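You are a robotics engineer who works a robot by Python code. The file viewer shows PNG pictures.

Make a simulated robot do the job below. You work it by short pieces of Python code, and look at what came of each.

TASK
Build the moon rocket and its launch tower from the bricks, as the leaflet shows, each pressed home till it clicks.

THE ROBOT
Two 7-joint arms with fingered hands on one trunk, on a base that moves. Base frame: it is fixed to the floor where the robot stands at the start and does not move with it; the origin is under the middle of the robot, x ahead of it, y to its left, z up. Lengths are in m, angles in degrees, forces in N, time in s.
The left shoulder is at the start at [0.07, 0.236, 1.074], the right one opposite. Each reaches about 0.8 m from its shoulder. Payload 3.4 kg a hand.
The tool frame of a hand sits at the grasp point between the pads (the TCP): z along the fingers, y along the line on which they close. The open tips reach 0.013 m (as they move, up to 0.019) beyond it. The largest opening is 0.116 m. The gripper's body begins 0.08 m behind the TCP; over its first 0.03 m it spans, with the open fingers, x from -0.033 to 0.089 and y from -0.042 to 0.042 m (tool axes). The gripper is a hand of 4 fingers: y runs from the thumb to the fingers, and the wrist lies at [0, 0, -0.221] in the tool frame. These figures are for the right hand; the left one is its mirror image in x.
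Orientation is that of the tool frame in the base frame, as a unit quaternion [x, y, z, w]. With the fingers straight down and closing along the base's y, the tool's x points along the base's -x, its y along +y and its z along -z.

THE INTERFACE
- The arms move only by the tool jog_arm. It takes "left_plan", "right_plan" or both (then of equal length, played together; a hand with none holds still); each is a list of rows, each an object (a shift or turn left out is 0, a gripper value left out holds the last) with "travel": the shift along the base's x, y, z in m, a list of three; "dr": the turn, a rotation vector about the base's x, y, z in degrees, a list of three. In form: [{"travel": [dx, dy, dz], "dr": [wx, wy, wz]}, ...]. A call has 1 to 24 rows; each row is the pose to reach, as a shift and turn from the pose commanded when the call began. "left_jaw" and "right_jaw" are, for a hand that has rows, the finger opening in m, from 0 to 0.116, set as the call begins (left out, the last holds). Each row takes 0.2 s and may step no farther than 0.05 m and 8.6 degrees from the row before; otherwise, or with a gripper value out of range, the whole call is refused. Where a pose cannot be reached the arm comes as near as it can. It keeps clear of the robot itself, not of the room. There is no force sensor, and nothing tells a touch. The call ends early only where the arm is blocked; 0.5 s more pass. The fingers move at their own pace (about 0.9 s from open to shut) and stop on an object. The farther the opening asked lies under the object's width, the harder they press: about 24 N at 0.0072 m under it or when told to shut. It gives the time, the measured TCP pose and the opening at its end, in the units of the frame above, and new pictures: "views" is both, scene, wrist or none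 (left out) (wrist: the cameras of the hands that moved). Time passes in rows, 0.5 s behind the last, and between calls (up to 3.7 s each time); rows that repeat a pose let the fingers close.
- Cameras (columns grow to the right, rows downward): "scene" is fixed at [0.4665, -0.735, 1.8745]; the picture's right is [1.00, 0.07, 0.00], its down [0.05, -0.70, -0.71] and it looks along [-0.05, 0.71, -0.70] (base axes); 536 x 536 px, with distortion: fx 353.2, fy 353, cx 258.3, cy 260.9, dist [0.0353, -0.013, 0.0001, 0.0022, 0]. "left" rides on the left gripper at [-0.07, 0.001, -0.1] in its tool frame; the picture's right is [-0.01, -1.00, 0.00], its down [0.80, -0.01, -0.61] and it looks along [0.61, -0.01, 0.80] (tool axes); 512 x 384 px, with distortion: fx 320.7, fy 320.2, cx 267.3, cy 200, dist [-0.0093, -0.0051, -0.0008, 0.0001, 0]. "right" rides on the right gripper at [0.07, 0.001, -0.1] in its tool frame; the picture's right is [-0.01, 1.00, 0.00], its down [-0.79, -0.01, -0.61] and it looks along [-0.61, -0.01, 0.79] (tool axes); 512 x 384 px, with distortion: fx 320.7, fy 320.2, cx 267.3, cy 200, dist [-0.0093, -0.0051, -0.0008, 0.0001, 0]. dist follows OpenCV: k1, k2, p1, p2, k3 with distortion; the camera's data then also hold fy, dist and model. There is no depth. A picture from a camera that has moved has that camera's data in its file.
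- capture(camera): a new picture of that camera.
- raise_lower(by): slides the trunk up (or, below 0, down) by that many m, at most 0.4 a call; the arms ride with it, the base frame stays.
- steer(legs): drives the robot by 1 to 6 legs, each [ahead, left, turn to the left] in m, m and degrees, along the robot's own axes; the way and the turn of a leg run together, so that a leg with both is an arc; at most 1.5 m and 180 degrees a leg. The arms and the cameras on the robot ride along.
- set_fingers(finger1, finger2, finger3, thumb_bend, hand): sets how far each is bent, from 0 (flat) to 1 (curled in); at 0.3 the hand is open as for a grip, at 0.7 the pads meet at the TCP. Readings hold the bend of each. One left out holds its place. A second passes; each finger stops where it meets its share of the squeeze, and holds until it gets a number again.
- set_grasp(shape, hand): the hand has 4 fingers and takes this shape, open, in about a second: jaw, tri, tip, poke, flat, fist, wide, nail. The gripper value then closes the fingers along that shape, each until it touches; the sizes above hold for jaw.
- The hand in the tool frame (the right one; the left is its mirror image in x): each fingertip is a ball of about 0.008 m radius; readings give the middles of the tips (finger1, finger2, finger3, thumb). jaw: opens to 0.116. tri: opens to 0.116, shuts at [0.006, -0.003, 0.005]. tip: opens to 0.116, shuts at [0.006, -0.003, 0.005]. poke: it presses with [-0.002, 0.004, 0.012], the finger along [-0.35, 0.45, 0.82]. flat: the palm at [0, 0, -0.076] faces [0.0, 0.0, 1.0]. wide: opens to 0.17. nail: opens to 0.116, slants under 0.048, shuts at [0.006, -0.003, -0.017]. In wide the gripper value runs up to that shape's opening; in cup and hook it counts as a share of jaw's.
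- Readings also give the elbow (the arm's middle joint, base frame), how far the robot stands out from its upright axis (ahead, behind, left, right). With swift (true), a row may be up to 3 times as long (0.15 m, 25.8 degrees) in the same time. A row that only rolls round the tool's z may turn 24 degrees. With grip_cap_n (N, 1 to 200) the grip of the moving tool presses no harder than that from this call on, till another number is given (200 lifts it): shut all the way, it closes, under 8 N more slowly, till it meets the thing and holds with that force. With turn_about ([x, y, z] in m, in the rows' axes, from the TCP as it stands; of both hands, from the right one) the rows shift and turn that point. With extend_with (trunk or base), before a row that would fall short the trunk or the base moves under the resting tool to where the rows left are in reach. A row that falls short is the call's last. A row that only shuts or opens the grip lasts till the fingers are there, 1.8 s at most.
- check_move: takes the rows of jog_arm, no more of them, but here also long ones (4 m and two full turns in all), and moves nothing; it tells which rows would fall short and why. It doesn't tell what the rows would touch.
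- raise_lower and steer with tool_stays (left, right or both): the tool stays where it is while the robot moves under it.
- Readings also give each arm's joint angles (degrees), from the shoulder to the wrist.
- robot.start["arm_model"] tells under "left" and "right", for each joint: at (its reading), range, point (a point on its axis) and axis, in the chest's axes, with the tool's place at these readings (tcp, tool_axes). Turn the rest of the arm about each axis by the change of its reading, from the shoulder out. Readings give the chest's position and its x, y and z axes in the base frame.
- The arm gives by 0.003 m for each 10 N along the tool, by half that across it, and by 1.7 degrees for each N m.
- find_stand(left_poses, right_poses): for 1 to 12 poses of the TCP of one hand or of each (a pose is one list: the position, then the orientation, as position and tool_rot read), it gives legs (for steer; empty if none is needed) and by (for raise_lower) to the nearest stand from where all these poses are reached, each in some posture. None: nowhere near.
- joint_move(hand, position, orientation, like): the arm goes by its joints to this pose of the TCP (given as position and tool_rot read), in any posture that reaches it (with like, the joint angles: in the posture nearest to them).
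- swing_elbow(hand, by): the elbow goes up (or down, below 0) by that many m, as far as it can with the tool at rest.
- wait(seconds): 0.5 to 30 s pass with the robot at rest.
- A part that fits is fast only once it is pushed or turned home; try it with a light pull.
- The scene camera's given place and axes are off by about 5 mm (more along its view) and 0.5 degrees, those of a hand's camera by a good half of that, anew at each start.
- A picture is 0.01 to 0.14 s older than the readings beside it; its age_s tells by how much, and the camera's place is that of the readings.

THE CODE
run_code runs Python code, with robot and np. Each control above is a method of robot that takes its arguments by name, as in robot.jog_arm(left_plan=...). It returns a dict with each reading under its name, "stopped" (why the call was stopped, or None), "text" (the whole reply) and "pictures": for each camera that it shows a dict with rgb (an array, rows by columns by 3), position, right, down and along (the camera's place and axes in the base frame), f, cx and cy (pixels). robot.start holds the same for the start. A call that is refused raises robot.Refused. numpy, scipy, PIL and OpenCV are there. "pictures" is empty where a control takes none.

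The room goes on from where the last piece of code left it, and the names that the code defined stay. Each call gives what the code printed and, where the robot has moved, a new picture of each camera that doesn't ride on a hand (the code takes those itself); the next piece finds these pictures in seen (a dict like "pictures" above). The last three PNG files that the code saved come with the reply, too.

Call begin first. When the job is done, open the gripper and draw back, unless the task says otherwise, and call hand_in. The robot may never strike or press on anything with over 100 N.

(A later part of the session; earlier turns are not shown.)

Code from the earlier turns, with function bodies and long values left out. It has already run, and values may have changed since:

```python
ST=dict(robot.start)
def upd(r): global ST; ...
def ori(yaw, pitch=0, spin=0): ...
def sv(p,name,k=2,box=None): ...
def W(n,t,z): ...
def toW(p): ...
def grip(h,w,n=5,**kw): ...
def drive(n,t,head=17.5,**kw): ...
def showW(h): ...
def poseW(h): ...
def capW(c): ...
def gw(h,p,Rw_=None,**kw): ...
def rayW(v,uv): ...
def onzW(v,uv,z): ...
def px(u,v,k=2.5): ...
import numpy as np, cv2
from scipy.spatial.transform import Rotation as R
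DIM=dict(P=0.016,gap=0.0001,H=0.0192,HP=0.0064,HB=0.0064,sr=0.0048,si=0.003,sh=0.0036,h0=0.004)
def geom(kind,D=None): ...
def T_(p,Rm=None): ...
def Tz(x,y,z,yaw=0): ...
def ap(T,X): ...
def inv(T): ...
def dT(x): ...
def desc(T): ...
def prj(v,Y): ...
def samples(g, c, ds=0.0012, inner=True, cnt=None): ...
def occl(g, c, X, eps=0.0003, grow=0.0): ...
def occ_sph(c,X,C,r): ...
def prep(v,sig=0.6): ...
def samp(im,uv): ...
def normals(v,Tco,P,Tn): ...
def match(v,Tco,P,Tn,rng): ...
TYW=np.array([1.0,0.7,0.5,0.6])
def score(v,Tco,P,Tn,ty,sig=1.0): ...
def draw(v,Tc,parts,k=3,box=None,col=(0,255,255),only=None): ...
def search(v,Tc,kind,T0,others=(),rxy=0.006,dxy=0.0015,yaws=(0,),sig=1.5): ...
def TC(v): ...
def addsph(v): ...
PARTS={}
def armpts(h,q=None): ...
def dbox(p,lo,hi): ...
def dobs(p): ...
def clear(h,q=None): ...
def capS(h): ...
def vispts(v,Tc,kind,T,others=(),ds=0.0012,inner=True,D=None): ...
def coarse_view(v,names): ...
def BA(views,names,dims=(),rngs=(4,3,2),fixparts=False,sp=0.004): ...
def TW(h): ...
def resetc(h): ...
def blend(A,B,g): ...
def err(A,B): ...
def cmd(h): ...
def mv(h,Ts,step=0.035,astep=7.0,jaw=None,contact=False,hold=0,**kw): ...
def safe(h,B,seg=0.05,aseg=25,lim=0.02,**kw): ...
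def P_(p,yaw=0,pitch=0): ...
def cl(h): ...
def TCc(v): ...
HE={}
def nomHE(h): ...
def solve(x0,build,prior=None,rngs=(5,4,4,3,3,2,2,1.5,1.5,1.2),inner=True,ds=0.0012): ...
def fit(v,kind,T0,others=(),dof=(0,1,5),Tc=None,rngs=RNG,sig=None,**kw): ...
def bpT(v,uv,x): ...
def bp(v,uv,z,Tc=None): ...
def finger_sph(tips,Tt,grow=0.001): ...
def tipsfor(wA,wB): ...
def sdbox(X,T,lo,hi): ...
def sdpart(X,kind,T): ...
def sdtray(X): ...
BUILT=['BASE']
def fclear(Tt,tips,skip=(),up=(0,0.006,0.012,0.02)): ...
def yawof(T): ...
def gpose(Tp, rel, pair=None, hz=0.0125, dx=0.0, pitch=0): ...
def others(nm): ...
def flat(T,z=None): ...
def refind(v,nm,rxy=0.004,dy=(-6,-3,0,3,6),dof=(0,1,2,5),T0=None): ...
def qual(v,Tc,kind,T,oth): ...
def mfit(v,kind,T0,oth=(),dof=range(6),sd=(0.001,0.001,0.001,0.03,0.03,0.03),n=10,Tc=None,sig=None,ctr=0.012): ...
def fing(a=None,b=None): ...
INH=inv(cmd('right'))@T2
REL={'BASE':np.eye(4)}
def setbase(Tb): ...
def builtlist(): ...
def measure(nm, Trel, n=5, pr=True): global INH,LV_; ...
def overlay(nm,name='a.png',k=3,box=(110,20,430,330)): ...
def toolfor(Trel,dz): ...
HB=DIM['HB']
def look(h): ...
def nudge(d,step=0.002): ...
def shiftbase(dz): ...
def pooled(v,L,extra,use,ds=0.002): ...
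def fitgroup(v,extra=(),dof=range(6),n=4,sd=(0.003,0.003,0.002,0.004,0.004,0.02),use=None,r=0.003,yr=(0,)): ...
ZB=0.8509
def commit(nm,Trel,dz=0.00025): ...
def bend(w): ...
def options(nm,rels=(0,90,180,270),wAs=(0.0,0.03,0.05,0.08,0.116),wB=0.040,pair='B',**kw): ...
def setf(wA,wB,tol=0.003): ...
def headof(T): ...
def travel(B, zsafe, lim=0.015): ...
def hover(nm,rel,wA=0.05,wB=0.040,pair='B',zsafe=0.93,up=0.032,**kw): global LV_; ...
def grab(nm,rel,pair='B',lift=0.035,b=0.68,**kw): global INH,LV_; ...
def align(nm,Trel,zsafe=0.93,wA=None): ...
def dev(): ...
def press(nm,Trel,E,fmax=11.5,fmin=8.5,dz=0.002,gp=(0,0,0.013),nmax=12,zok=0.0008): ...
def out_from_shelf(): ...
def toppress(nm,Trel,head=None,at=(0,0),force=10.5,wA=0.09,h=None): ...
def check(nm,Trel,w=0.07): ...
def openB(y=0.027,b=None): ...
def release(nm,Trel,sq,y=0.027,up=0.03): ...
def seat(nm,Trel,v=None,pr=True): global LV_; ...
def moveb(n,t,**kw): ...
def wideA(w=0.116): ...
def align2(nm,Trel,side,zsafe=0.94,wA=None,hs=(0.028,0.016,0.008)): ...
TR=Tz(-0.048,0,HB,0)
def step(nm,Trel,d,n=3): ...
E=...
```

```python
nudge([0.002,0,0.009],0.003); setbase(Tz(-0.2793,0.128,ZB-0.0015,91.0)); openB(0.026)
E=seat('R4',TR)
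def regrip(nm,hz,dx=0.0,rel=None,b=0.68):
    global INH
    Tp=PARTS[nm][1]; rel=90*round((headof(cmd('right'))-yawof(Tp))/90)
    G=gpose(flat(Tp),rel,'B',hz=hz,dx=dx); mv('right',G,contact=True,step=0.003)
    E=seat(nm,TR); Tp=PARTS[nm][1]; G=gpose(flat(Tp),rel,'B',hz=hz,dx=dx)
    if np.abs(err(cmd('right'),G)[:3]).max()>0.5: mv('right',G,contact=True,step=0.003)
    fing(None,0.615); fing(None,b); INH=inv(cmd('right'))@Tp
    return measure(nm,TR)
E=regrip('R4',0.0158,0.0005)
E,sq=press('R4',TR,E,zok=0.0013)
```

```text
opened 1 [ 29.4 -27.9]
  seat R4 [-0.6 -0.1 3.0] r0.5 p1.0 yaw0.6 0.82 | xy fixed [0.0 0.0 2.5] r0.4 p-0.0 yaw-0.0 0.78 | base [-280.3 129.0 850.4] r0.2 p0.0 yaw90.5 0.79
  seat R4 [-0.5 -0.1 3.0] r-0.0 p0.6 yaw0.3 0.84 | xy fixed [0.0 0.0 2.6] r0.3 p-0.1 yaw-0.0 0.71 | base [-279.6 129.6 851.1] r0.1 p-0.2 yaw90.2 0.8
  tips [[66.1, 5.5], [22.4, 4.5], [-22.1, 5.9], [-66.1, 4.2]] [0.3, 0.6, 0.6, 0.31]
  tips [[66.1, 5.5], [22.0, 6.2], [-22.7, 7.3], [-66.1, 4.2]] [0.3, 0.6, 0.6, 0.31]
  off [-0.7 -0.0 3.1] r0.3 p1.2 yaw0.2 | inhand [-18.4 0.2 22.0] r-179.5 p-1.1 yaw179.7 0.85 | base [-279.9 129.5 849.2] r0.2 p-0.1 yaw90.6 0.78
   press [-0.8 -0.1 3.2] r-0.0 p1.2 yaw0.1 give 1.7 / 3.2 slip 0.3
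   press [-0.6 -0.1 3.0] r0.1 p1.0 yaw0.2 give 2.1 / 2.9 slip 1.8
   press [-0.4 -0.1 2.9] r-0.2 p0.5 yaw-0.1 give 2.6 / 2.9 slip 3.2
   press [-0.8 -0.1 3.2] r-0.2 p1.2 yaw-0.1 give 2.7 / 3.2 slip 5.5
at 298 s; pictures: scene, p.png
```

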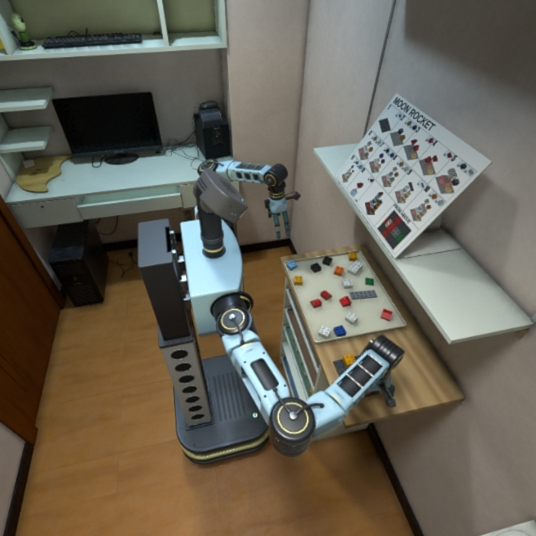

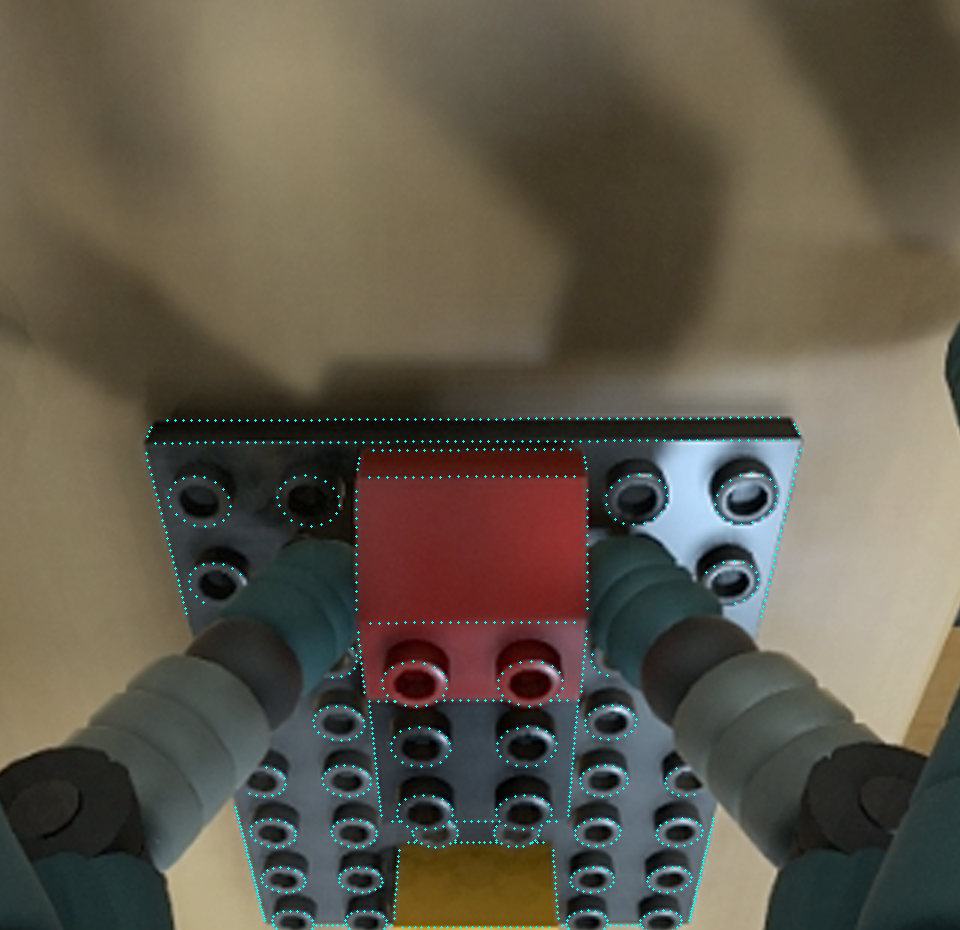

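```python
E=release('R4',TR,sq)
toppress('R4',TR,at=(-0.001,0),force=9,wA=0.11); E=check('R4',TR)
```

```text
opened 1 [ 30.5 -31. ]
  seat R4 [-0.7 -0.1 3.1] r-0.1 p1.2 yaw-0.1 0.93 | xy fixed [0.0 0.0 2.4] r0.3 p0.1 yaw0.0 0.86 | base [-280.0 129.5 851.9] r0.2 p-0.2 yaw90.7 0.81
   top press [3.3 5.8 9.1] travel 12.7 [ 0.1  0.9  9.1  0.5 -0.5 -0. ]
  tips [[58.8, 4.6], [42.4, 5.3], [-42.0, 4.4], [-58.5, 3.7]] [0.35, 0.46, 0.47, 0.36]
  seat R4 [-0.7 -0.3 1.0] r-0.5 p0.6 yaw-0.2 0.92 | xy fixed [-0.0 -0.0 0.6] r0.5 p-0.9 yaw-0.0 0.82 | base [-279.6 130.5 850.7] r0.2 p-0.2 yaw90.7 0.82
at 309 s; pictures: scene, r.png
```

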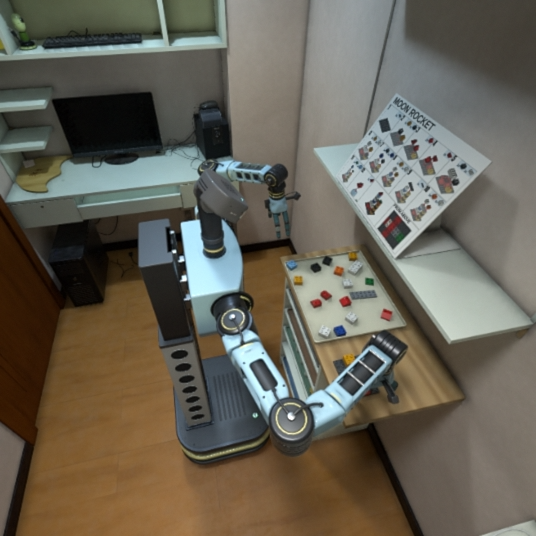

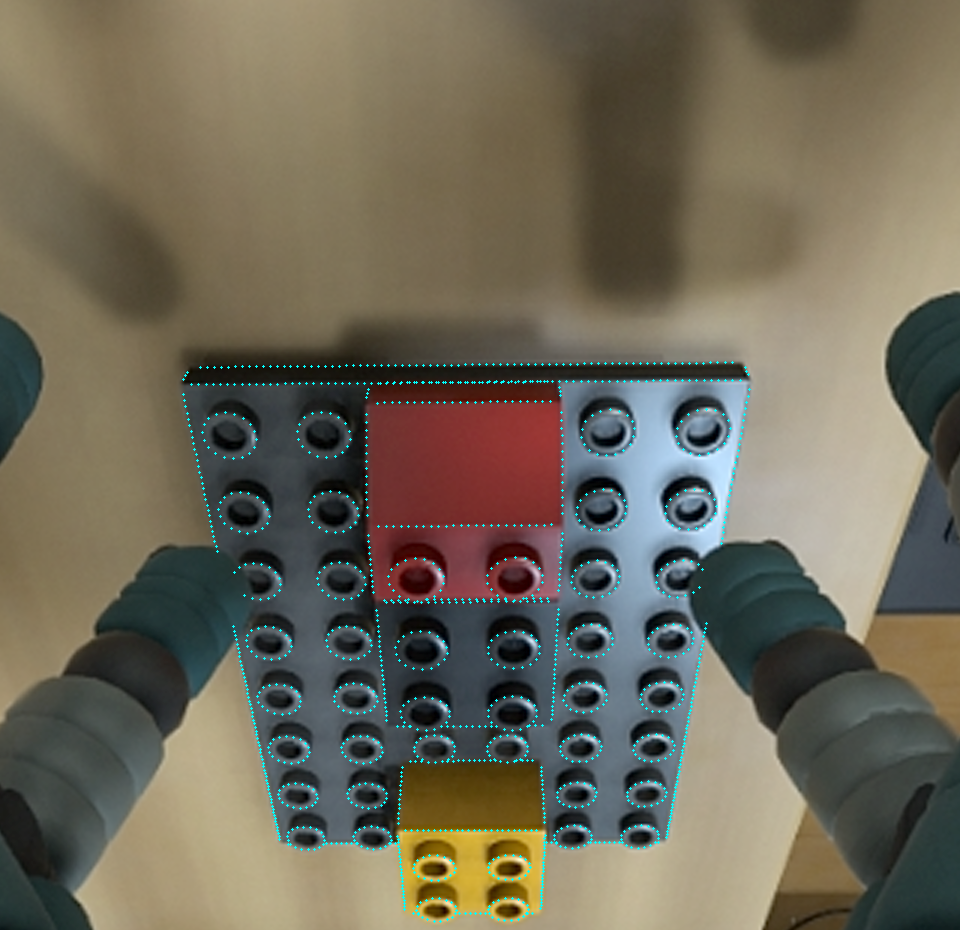

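```python
commit('R4',TR)
def viewat(pt,head,pitch,dist=0.17,go=True):
    Rr=ori(head,pitch); Tc=T_([0,0,0],Rr)@HE['right']; p=ap(PARTS['BASE'][1],np.array(pt))-Tc[:3,:3]@np.array([0,-0.12,1])*dist-Tc[:3,3]
    return T_(p,Rr)
def shot():
    v=look('right'); Tb,inf=fitgroup(v,r=0.004); v['Tb']=Tb; print('  view',desc(Tb),inf['inl']); return v
setf(0.116,0.116); AV=[]
mv('right',T_([0,0,0.02])@cmd('right'))
for hd,pt_ in [(91,0),(91,35),(60,35),(125,30),(150,0)]:
    B=viewat((-0.02,0,0.012),hd,pt_,0.17); print(desc(B),fclear(B,tipsfor(0.116,0.116)))
    safe('right',B,seg=0.1,aseg=40); AV.append(shot())
sv(np.vstack([np.hstack([AV[1]['rgb'][::-1,::-1],AV[2]['rgb'][::-1,::-1]]),np.hstack([AV[3]['rgb'][::-1,::-1],AV[4]['rgb'][::-1,::-1]])]),'a.png',1.6)
def audit(views,names=None,dims=(),dofs=(2,3,4),rngs=(2.4,2,1.5,1.5,1.2,1.2),apply=False):
    names=names or [n for n in BUILT if n!='BASE']; RL={n:REL[n].copy() for n in BUILT}; nd=len(dofs)
    for v in views: v['Tcb']=inv(v['Tb'])@v['Tc']
    for rng in rngs:
        nv=len(views); N=6*nv+nd*len(names)+len(dims); H=np.eye(N)*1e2; b=np.zeros(N); rs=[]
        for i,v0 in enumerate(views):
            v=dict(v0); v['sph']=[(ap(inv(v0['Tb']),C),r) for C,r in v0['sph']]; Tc=v0['Tcb']
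            for nm in BUILT:
                k=PARTS[nm][0]; Tp=RL[nm]
                P,Tn,ty,ok,c=vispts(v,Tc,k,Tp,[(PARTS[o][0],RL[o]) for o in BUILT if o!=nm])
                if ok.sum()<10: continue
                m,n,w=match(v,inv(Tc)@Tp,P[ok],Tn[ok],rng); w=w*TYW[ty[ok]]
                f=lambda Tc,Tp,P:((prj(v,ap(inv(Tc)@Tp,P))-m)*n).sum(1)
                r=f(Tc,Tp,P[ok]); J=[];idx=[]; e=1e-5
                for a in range(6): J.append((f(Tc@dT(np.eye(6)[a]*e),Tp,P[ok])-r)/e); idx.append(6*i+a)
                if nm in names:
                    for a,aa in enumerate(dofs): J.append((f(Tc,Tp@dT(np.eye(6)[aa]*e),P[ok])-r)/e); idx.append(6*nv+nd*names.index(nm)+a)
                for a,dn in enumerate(dims):
                    D=dict(DIM); D[dn]+=e; J.append((f(Tc,Tp,samples(geom(k,D),c)[0][ok])-r)/e); idx.append(6*nv+nd*len(names)+a)
                J=np.array(J).T; w=w/(1+(r/max(0.4,rng*0.3))**2); H[np.ix_(idx,idx)]+=J.T@(J*w[:,None]); b[idx]+=J.T@(w*r); rs.append(np.abs(r))
        dx=-np.linalg.solve(H,b)
        for i,v in enumerate(views): v['Tcb']=v['Tcb']@dT(dx[6*i:6*i+6])
        for j,nm in enumerate(names): y=np.zeros(6); y[list(dofs)]=dx[6*nv+nd*j:6*nv+nd*j+nd]; RL[nm]=RL[nm]@dT(y)
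        for a,dn in enumerate(dims): DIM[dn]+=dx[6*nv+nd*len(names)+a]
    print('median',np.median(np.concatenate(rs)).round(2))
    for nm in names: print('  ',nm,desc(RL[nm]),'top %.2f'%((RL[nm][2,3]+geom(PARTS[nm][0])['h']-DIM['HB'])*1000))
    if apply:
        for nm in names: REL[nm]=RL[nm]
    return RL
DIM0=dict(DIM)
RL=audit(AV,dims=('gap','H','sr','si','sh','h0'),rngs=(2.4,2,2,1.5,1.5,1.2,1.2,1.2)); print({k:round(float(x)*1000,2) for k,x in DIM.items()})
```

```text
[-278.3 94.5 910.7] r180.0 p0.0 yaw-89.0 [('BASE', 41.5), ('R4', 49.6), ('K1', 49.8)]
  view [-280.3 131.1 850.6] r0.2 p-0.3 yaw90.7 0.82
[-277.9 70.0 892.9] r180.0 p35.0 yaw-89.0 [('BASE', 21.0), ('R4', 42.3), ('K1', 47.9)]
  view [-280.0 130.8 850.7] r-0.0 p-0.1 yaw90.7 0.75
[-299.0 75.0 892.9] r-180.0 p35.0 yaw-120.0 [('R4', 31.3), ('BASE', 33.4), ('K1', 48.7)]
  view [-279.7 130.4 851.1] r0.1 p-0.0 yaw90.4 0.8
[-257.1 80.0 896.3] r180.0 p30.0 yaw-55.0 [('R4', 29.7), ('BASE', 34.6), ('K1', 47.4)]
  view [-280.1 129.8 850.6] r-0.3 p0.2 yaw90.7 0.74
[-265.1 103.2 910.7] r180.0 p0.0 yaw-30.0 [('Y2', 24.1), ('R4', 31.8), ('BASE', 37.1)]
  view [-279.9 130.1 850.3] r-0.4 p0.2 yaw90.7 0.8
median 0.24
   K1 [-16.0 -0.0 6.9] r-0.0 p-0.7 yaw-0.0 top 19.37
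   Y2 [48.0 -0.0 6.8] r-0.0 p0.1 yaw-90.0 top 19.25
   R4 [-48.0 -0.0 6.9] r0.1 p-0.0 yaw-0.0 top 19.28
{'P': 16.0, 'gap': 0.24, 'H': 18.82, 'HP': 5.98, 'HB': 6.4, 'sr': 4.61, 'si': 2.81, 'sh': 4.17, 'h0': 6.7}
at 321 s; pictures: scene, a.png
```

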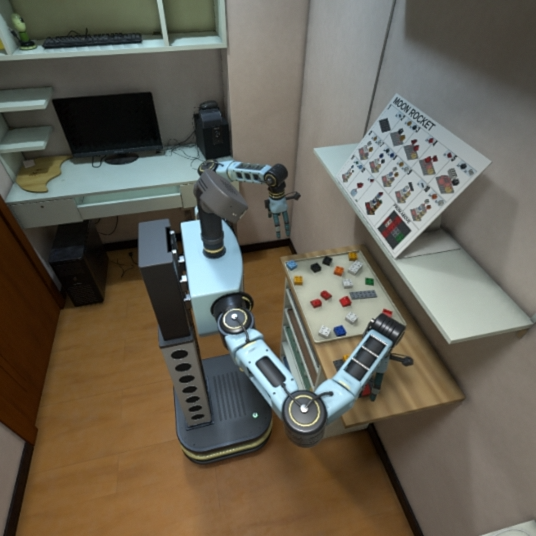

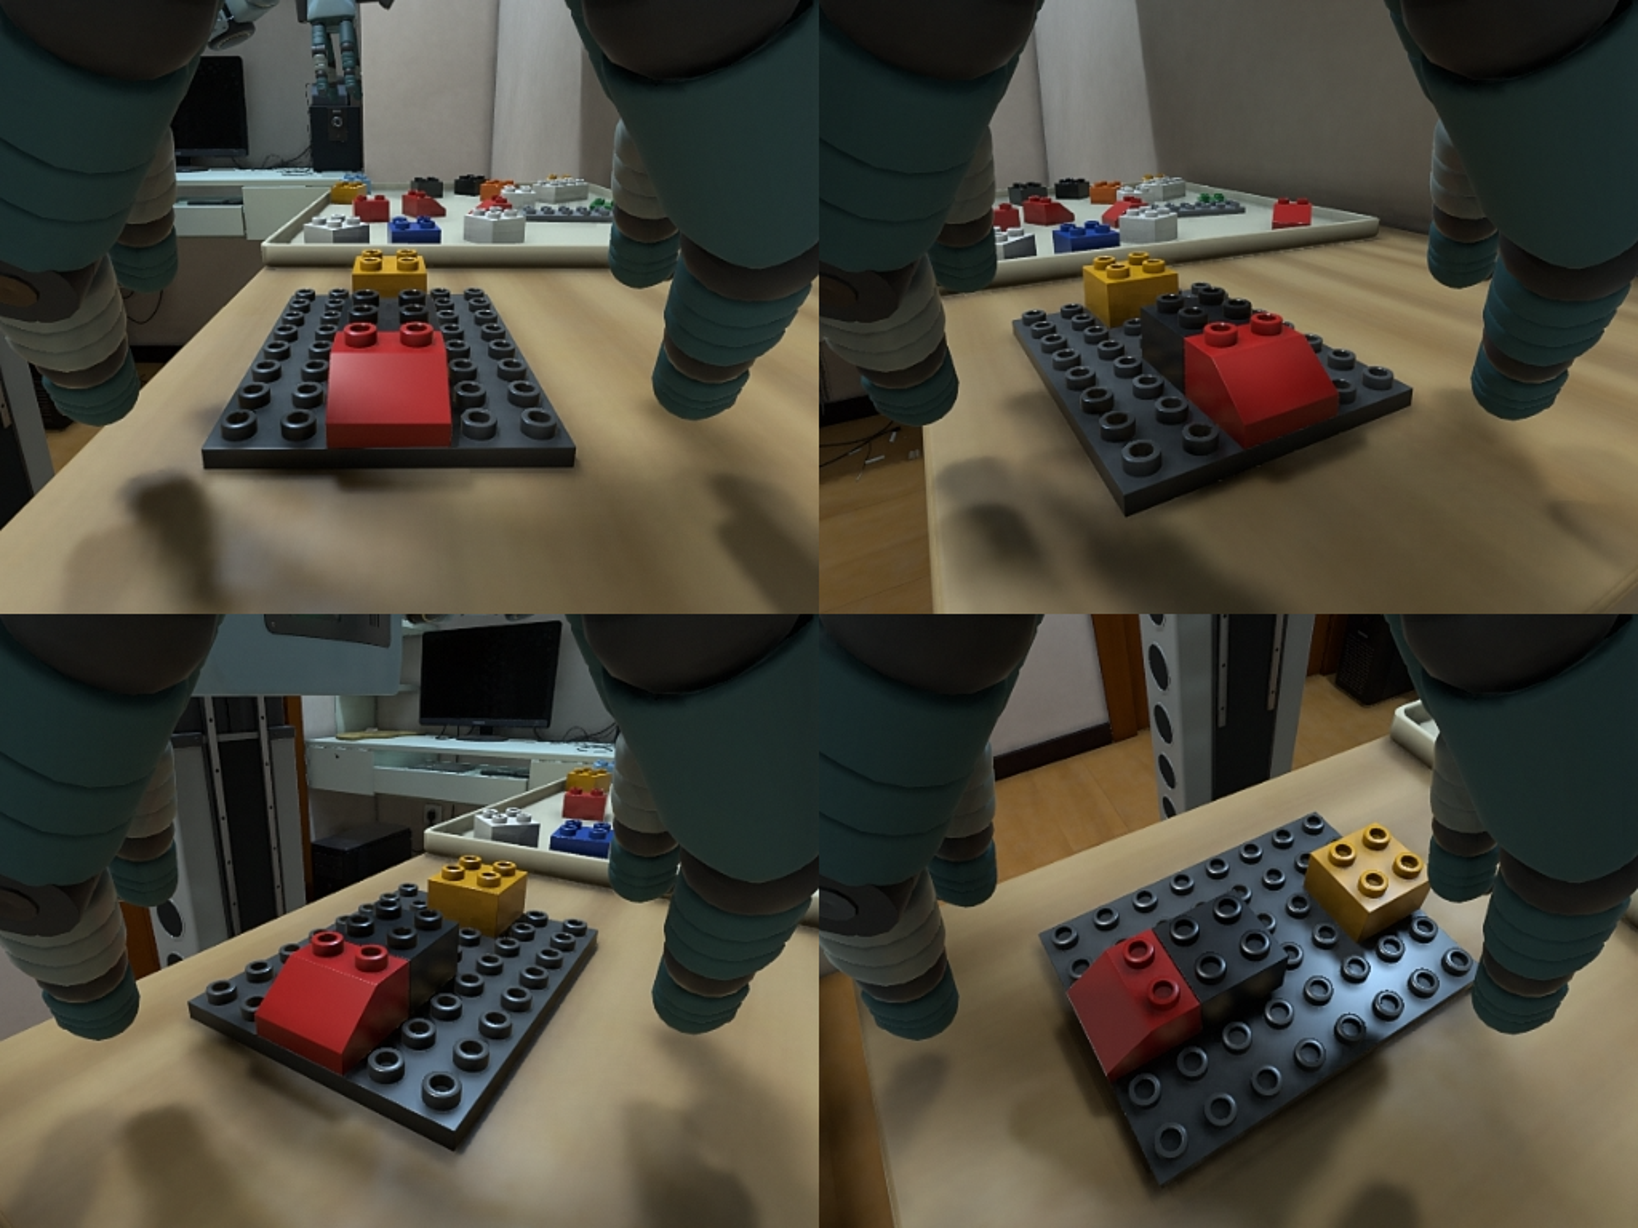

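```python
DIM.update(gap=0.0002,H=0.0188,HP=0.0060,sr=0.0046,si=0.00285,sh=0.0041,h0=0.0067)
def LZ(k,pl=0): return HB+0.0004+k*0.0192+pl*0.0064
def commit(nm,Trel):
    REL[nm]=Trel.copy()
    if nm not in BUILT: BUILT.append(nm)
    setbase(flat(PARTS['BASE'][1],ZB))
commit('K1',Tz(-0.016,0,LZ(0),0)); commit('Y2',Tz(0.048,0,LZ(0),-90)); commit('R4',Tz(-0.048,0,LZ(0),0))
options('R1',rels=(180,),dx=0.001,hz=0.013); options('R3',rels=(0,180),dx=0.001,hz=0.013)
hover('R3',0,wA=0.04,dx=0.001,hz=0.013,zsafe=0.94)
```

```text
R1 rel 180 head 99 [(0.0, ('R3', 2.4)), (0.03, ('R3', 2.4)), (0.05, ('R3', 2.4)), (0.08, ('R3', 2.4)), (0.116, ('tray', -7.2))]
R3 rel 0 head 205 [(0.0, ('R2', 18.1)), (0.03, ('R2', 11.8)), (0.05, ('R2', 5.4)), (0.08, ('R2', -5.6)), (0.116, ('R2', -13.8))]
R3 rel 180 head 25 [(0.0, ('R1', -5.4)), (0.03, ('R1', -1.2)), (0.05, ('R1', 4.6)), (0.08, ('R2', 18.1)), (0.116, ('R2', 18.1))]
right W [-0.2464  0.3167  0.9405] z [ 0.004  0.001 -1.   ] x [0.999 0.052 0.004] w 0.117 q [100.5, 41.4, -90.6, 106.1, -80.9, 93.5, -28.1] el [-0.4   0.06  1.14] stop None
{'up': np.float64(0.153), 'fore': np.float64(0.013), 'hand': np.float64(0.013), 'cam': np.float64(0.126)}
Traceback (most recent call last):
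  File "code56", line 10, in <module>
    hover('R3',0,wA=0.04,dx=0.001,hz=0.013,zsafe=0.94)
    ~~~~~^^^^^^^^^^^^^^^^^^^^^^^^^^^^^^^^^^^^^^^^^^^^^
  File "code44", line 32, in hover
    G=gpose(PARTS[nm][1],rel,pair,**kw); travel(T_([0,0,up])@G,zsafe)
                                         ~~~~~~^^^^^^^^^^^^^^^^^^^^^^
  File "code44", line 29, in travel
    safe('right',V_,seg=0.08,aseg=60,lim=lim)
    ~~~~^^^^^^^^^^^^^^^^^^^^^^^^^^^^^^^^^^^^^
  File "code21", line 35, in safe
    if min(c.values())<lim: showW(h); print(c); raise RuntimeError('clearance')
                                                ^^^^^^^^^^^^^^^^^^^^^^^^^^^^^^^
RuntimeError: clearance
at 326 s; pictures: scene
```

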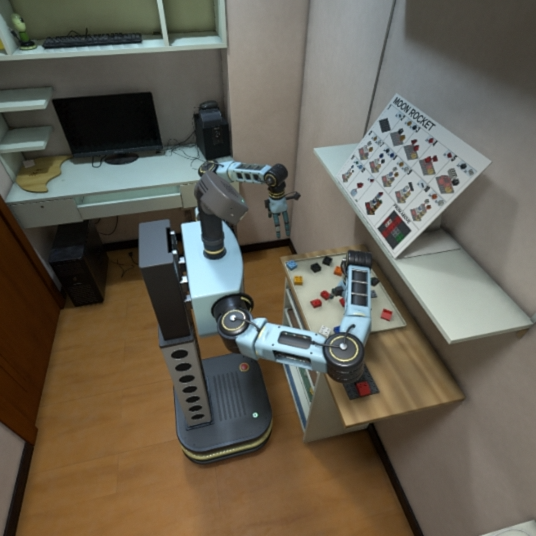

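```python
_mv=mv
def wclear(T):
    wr=ap(T,np.array([0,0,-0.221])); cm=ap(T,np.array([0.08,0,-0.11]))
    return min(min(dobs(wr+(T[:3,3]-wr)*s) for s in (0,0.3,0.6))-0.05,dobs(cm)-0.025)
def mv(h,Ts,**kw):
    if h=='right':
        A=cmd(h); c0=wclear(A)
        for B in ([Ts] if isinstance(Ts,np.ndarray) else Ts):
            c=min(wclear(blend(A,B,s)) for s in np.linspace(0,1,11)); A=B
            if c<min(0.016,c0-0.001): raise RuntimeError('wrist would be %.3f from the shelf or wall'%c)
    return _mv(h,Ts,**kw)
LANE=-0.278
def travel(B,zsafe,lim=0.012):
    A=cmd('right'); h0=(headof(A)+20)%360-20; h1=(headof(B)+20)%360-20
    if A[0,3]>LANE+0.012:
        A[0,3]=LANE; safe('right',A,seg=0.08,lim=lim)
    U=A.copy(); U[2,3]=max(A[2,3],zsafe); V_=B.copy(); V_[2,3]=max(B[2,3],zsafe); inner=B[0,3]>LANE+0.012
    if inner: V_[0,3]=LANE
    if U[2,3]>A[2,3]+1e-4: mv('right',U,step=0.02)
    if abs(h1-h0)>150:
        M=T_((U[:3,3]+V_[:3,3])/2,ori((h0+h1)/2)); safe('right',M,seg=0.1,aseg=60,lim=lim)
    safe('right',V_,seg=0.1,aseg=60,lim=lim)
    if V_[2,3]>B[2,3]+1e-4: V_[2,3]=B[2,3]; mv('right',V_,step=0.02)
    if inner: safe('right',B,seg=0.05,lim=lim)
hover('R3',0,wA=0.04,dx=0.001,hz=0.013,zsafe=0.93)
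```

```text
R3 [-250.7 450.4 854.9] r0.0 p0.0 yaw-155.3 {'n': 206, 'inl': 0.94, 'med': 0.12} moved [-1.  -1.5 -0.1  0.   0.  -0.3]
right W [-0.2329  0.4597  0.9041] z [-0.     0.002 -1.   ] x [0.906 0.424 0.001] w 0.0425 q [95.4, 13.6, -91.8, 86.5, -84.8, 89.5, -42.3] el [-0.35  0.18  1.12] stop None
   clear {'up': 0.11, 'fore': 0.033, 'hand': 0.033, 'cam': 0.137}
at 334 s; pictures: scene, h.png
```

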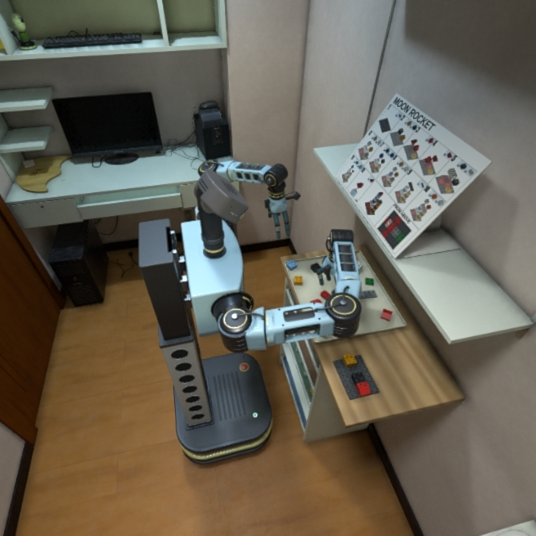

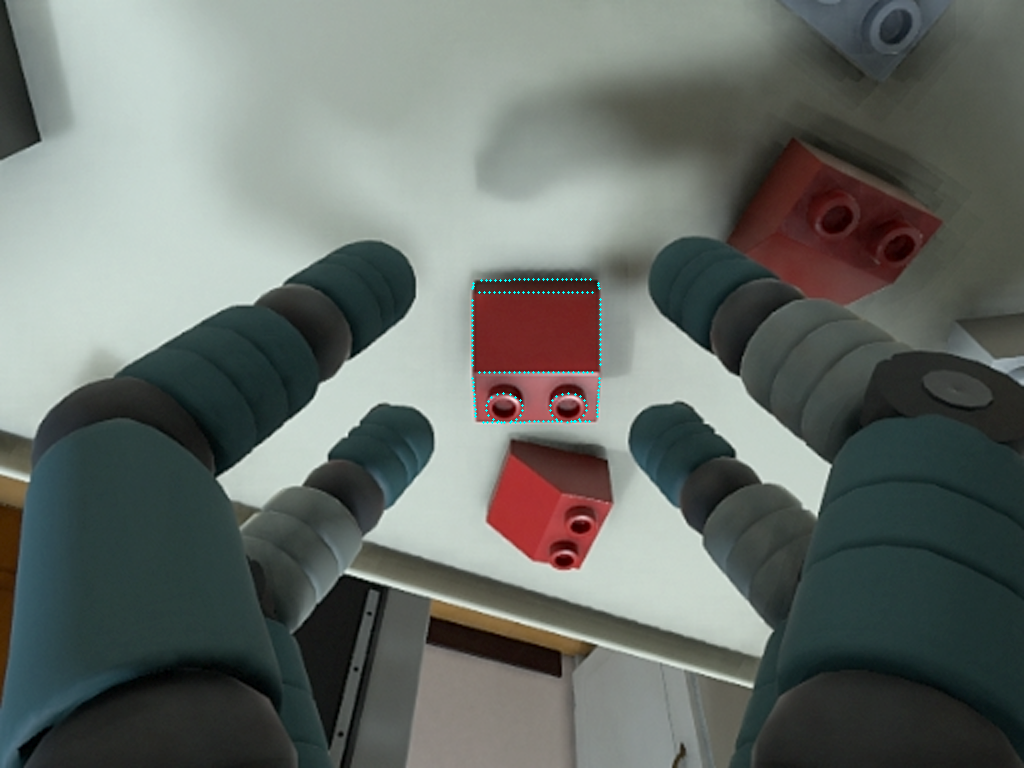

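```python
grab('R3',0,dx=0.001,hz=0.013,lift=0.032)
TR=Tz(0.016,0,LZ(0),180)
def tf(Trel,dx,dz,th=0,dy=0): return PARTS['BASE'][1]@Trel@T_([dx,dy,dz],R.from_euler('y',th,degrees=True))@inv(INH)
travel(tf(TR,0.0015,0.045),0.94); wideA(); cl('right')
for dz,th in [(0.032,-6),(0.025,-6),(0.022,-6)]:
    mv('right',tf(TR,0.0015,dz,th),contact=True,step=0.005); E=measure('R3',TR)
overlay('R3','p.png')
```

```text
at grasp [-0.1  0.9 -1.4  0.1  0.  -0.1] [ 0.6 -0.4 -0.2  0.   0.   0.2] 0.95
  tips [[29.2, 4.6], [21.7, 5.1], [-21.8, 5.3], [-28.0, 4.8]] [0.55, 0.6, 0.6, 0.56]
  tips [[29.2, 4.6], [19.1, 7.6], [-18.1, 6.7], [-28.0, 4.8]] [0.55, 0.62, 0.62, 0.56]
  held [-17.8 -0.3 18.0] r179.7 p1.2 yaw179.8 {'n': 168, 'inl': 0.87, 'med': 0.17, 'sd': [0.3, 0.1, 0.3, 18.7, 11.8, 14.2], 'q': 4.11}
right W [-0.2788  0.1636  0.9202] z [ 0.005  0.021 -1.   ] x [-0.008  1.     0.021] w 0.1132 q [91.7, 72.1, -84.1, 117.7, -85.5, 95.3, -134.5] el [-0.51 -0.04  1.11] stop None
   clear {'up': 0.271, 'fore': 0.053, 'hand': 0.053, 'cam': 0.163}
  off [0.5 1.2 33.4] r1.7 p-3.1 yaw1.1 | inhand [-16.9 0.3 17.6] r-178.5 p-1.4 yaw178.7 0.91 | base [-280.2 130.2 850.0] r-0.0 p0.4 yaw90.7 0.85
  off [0.8 -0.6 25.1] r-0.4 p-7.0 yaw-0.2 | inhand [-16.9 0.1 17.3] r-179.0 p-0.5 yaw178.8 0.95 | base [-279.8 129.6 850.2] r0.1 p0.2 yaw90.8 0.86
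  off [1.5 -0.4 22.6] r-0.5 p-6.5 yaw-0.1 | inhand [-16.8 0.0 17.1] r-179.3 p-0.3 yaw179.1 0.9 | base [-279.4 129.8 849.7] r-0.1 p0.0 yaw90.7 0.84
at 351 s; pictures: scene, g.png, p.png
```

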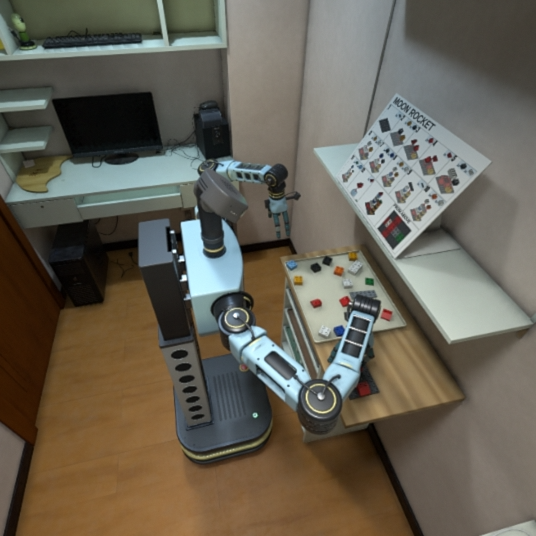

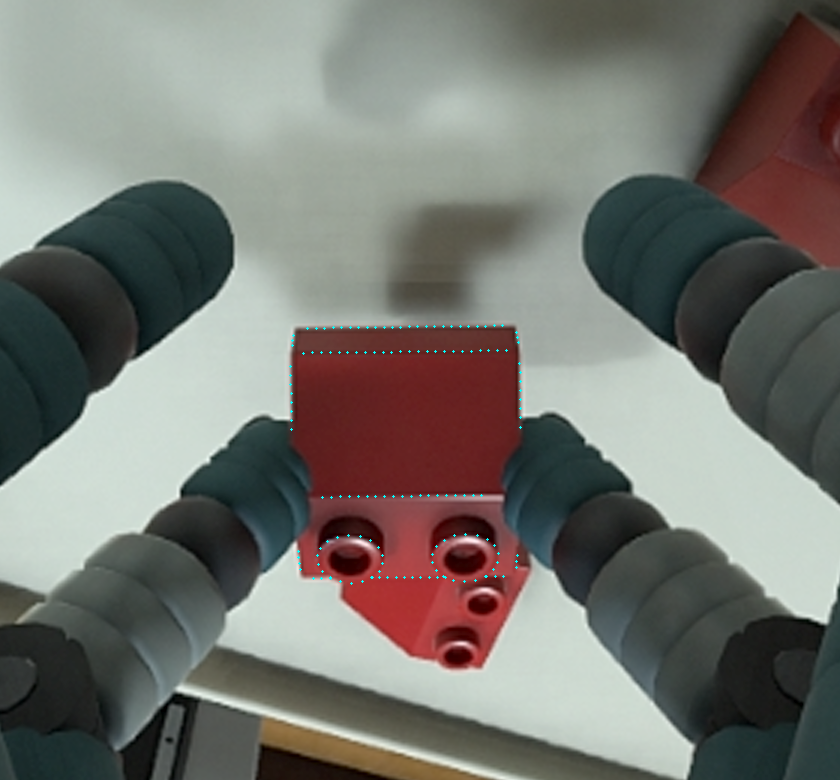

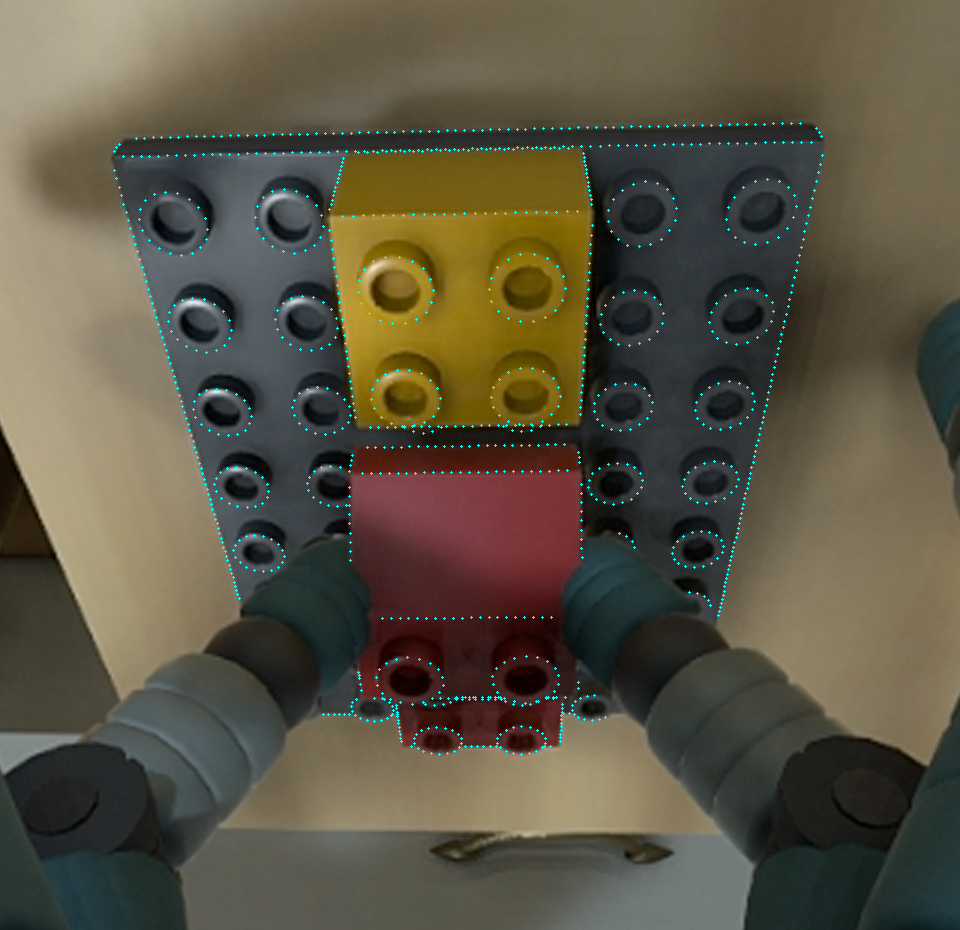

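```python
for dx,dz,th in [(0.0015,0.0188,-6),(-0.0006,0.0186,-6),(-0.0003,0.016,-4.5),(-0.0002,0.013,-2.5),(-0.0001,0.009,-1),(0,0.0055,0)]:
    e=mv('right',tf(TR,dx,dz,th),contact=True,step=0.002); E=measure('R3',TR); print('      want',dx*1000,dz*1000,th,'dev',e.round(1))
    if E[2,3]-dz>0.0014 or abs(err(np.eye(4),E)[4]-th)>3.5: print('hung'); break
overlay('R3','p.png')
```

```text
off [2.1 -0.5 18.7] r-1.0 p-6.2 yaw-1.0 | inhand [-17.1 -0.3 17.3] r179.5 p0.0 yaw180.0 0.92 | base [-279.3 130.1 849.6] r-0.0 p0.1 yaw90.7 0.84
      want 1.5 18.8 -6 dev [-0.7  0.4  0.1 -0.  -0.  -0.2]
  off [-0.2 0.8 17.4] r0.1 p-6.4 yaw0.0 | inhand [-17.3 -0.2 17.4] r179.9 p0.6 yaw179.9 0.94 | base [-279.9 130.2 850.8] r-0.3 p0.3 yaw90.8 0.84
      want -0.6 18.599999999999998 -6 dev [ 0.3 -0.2 -1.4 -0.1  0.  -0.2]
  off [-0.1 -0.3 16.3] r0.3 p-5.1 yaw-0.1 | inhand [-17.5 -0.2 17.5] r179.9 p0.8 yaw179.9 0.97 | base [-279.7 130.4 850.2] r-0.0 p-0.2 yaw90.8 0.82
      want -0.3 16.0 -4.5 dev [-0.3  0.2  0.3  0.1 -0.  -0.1]
  off [0.7 0.2 12.8] r0.5 p-2.4 yaw0.0 | inhand [-18.0 -0.1 17.9] r-179.7 p0.9 yaw179.8 0.96 | base [-279.8 130.7 850.0] r0.2 p-0.0 yaw90.9 0.82
      want -0.2 13.0 -2.5 dev [-0.6  0.1 -1.   0.   0.  -0.3]
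  off [-0.3 -0.2 8.9] r-0.0 p-0.7 yaw-0.1 | inhand [-17.4 -0.1 17.5] r-179.9 p0.6 yaw179.9 0.93 | base [-279.7 131.1 850.7] r0.2 p0.0 yaw90.9 0.82
      want -0.1 9.0 -1 dev [-0.1  0.5 -1.9 -0.3 -0.1 -0.3]
  off [0.5 0.2 6.3] r-0.7 p-0.3 yaw-0.2 | inhand [-17.5 -0.2 17.5] r179.7 p1.1 yaw180.0 0.93 | base [-279.8 131.5 849.9] r-0.0 p0.2 yaw91.0 0.83
      want 0 5.5 0 dev [ 0.1 -0.7  1.9  0.1 -0.  -0.3]
at 356 s; pictures: scene, p.png
```

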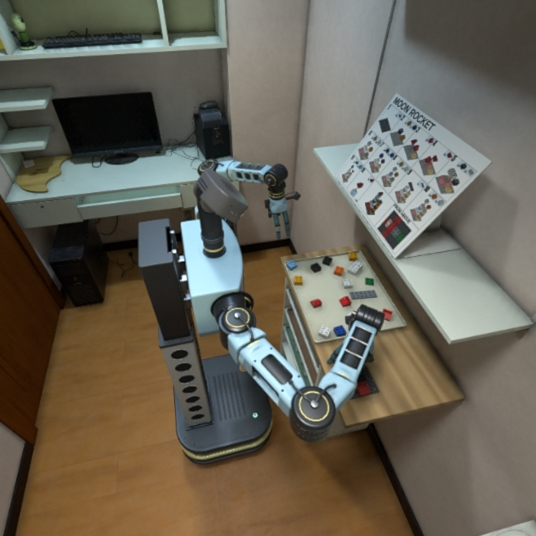

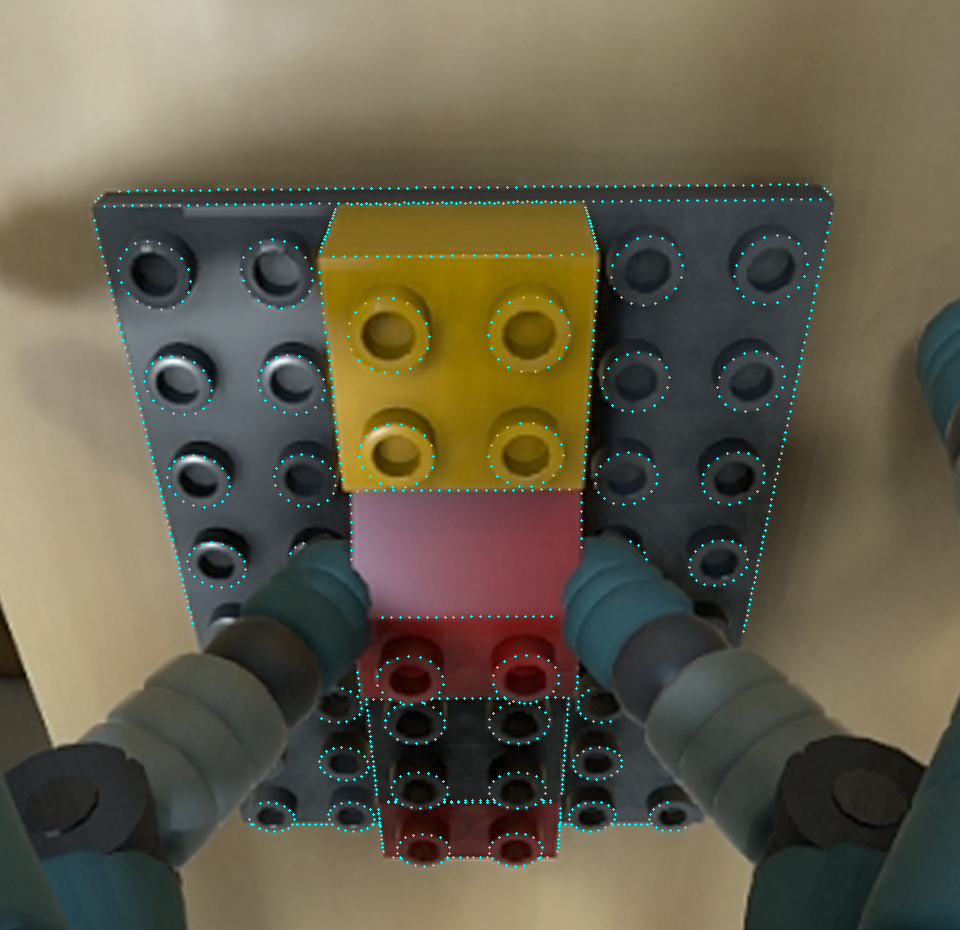

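```python
def press(nm,Trel,E,fmax=8,fmin=6,dz=0.002,gp=(0,0,0.013),nmax=12,zok=0.0007,gain=0.7):
    z0=INH[2,3]; e=dev(); zb=PARTS['BASE'][1][2,3]; gp=np.array(gp); tot=np.zeros(2)
    for i in range(nmax):
        off=Trel[:3,:3]@(ap(E,gp)-gp); lat=np.clip(-off[:2]*gain,-0.001,0.001); lat=np.clip(tot+lat,-0.0022,0.0022)-tot; tot+=lat
        e2=nudge([lat[0],lat[1],-dz]); setbase(T_([0,0,-np.clip(e2[2]-e[2],0,dz*1000)/1000])@PARTS['BASE'][1]); e=e2
        E=measure(nm,Trel,n=3,pr=False); sq=(zb-PARTS['BASE'][1][2,3])*1000
        print('   press',desc(E),'give %.1f / %.1f'%(sq,e[2]),'slip %.1f'%((z0-INH[2,3])*1000))
        if max(sq,e[2]-1)>fmax or z0-INH[2,3]>0.0045: break
        if E[2,3]<zok and sq>fmin: break
        if np.abs(err(np.eye(4),E)[3:5]).max()>8: break
    overlay(nm,'p.png'); return E,sq
E,sq=press('R3',TR,E)
E=release('R3',TR,sq)
if E[2,3]<0.004:
    toppress('R3',TR,at=(-0.001,0),force=10,wA=0.11); E=check('R3',TR)
```

```text
press [-0.0 0.2 4.1] r-0.6 p0.1 yaw-0.1 give -0.0 / -0.5 slip -0.1
   press [0.2 0.0 3.8] r-0.4 p-0.1 yaw-0.2 give 1.5 / 1.0 slip -0.1
   press [0.2 -0.1 3.2] r-0.6 p-0.7 yaw-0.4 give 2.3 / 2.4 slip 0.6
   press [0.1 -0.0 3.0] r-0.5 p-0.4 yaw-0.3 give 3.7 / 4.1 slip 1.1
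   press [-0.1 0.0 2.0] r-0.2 p-1.0 yaw-0.2 give 4.3 / 4.3 slip 1.5
   press [-0.1 0.0 1.8] r0.0 p-0.8 yaw-0.2 give 6.1 / 6.0 slip 1.5
   press [-0.3 0.1 1.8] r0.3 p-2.8 yaw-0.1 give 7.5 / 6.7 slip 2.2
   press [-0.1 0.0 1.6] r0.1 p-2.5 yaw-0.0 give 9.3 / 8.4 slip 2.2
   opened 1 [ 32.2 -33.1]
  seat R3 [0.1 -0.2 1.3] r-0.6 p-2.2 yaw-0.5 0.84 | xy fixed [0.0 0.0 1.4] r0.1 p-2.2 yaw-0.0 0.84 | base [-283.7 128.8 850.6] r0.0 p0.1 yaw92.0 0.82
   top press [ 6.   7.6 10.8] travel 11.9 [ 1.6  0.9 10.8 -1.3 -0.4 -0.2]
  tips [[57.7, 5.1], [42.0, 5.2], [-41.1, 5.0], [-59.2, 5.3]] [0.35, 0.47, 0.47, 0.34]
  seat R3 [-0.3 0.1 0.3] r0.2 p0.3 yaw-0.2 0.95 | xy fixed [0.0 0.0 0.1] r-0.1 p0.1 yaw-0.0 0.94 | base [-283.9 129.2 850.4] r-0.1 p0.1 yaw92.0 0.83
at 373 s; pictures: scene, p.png, r.png
```

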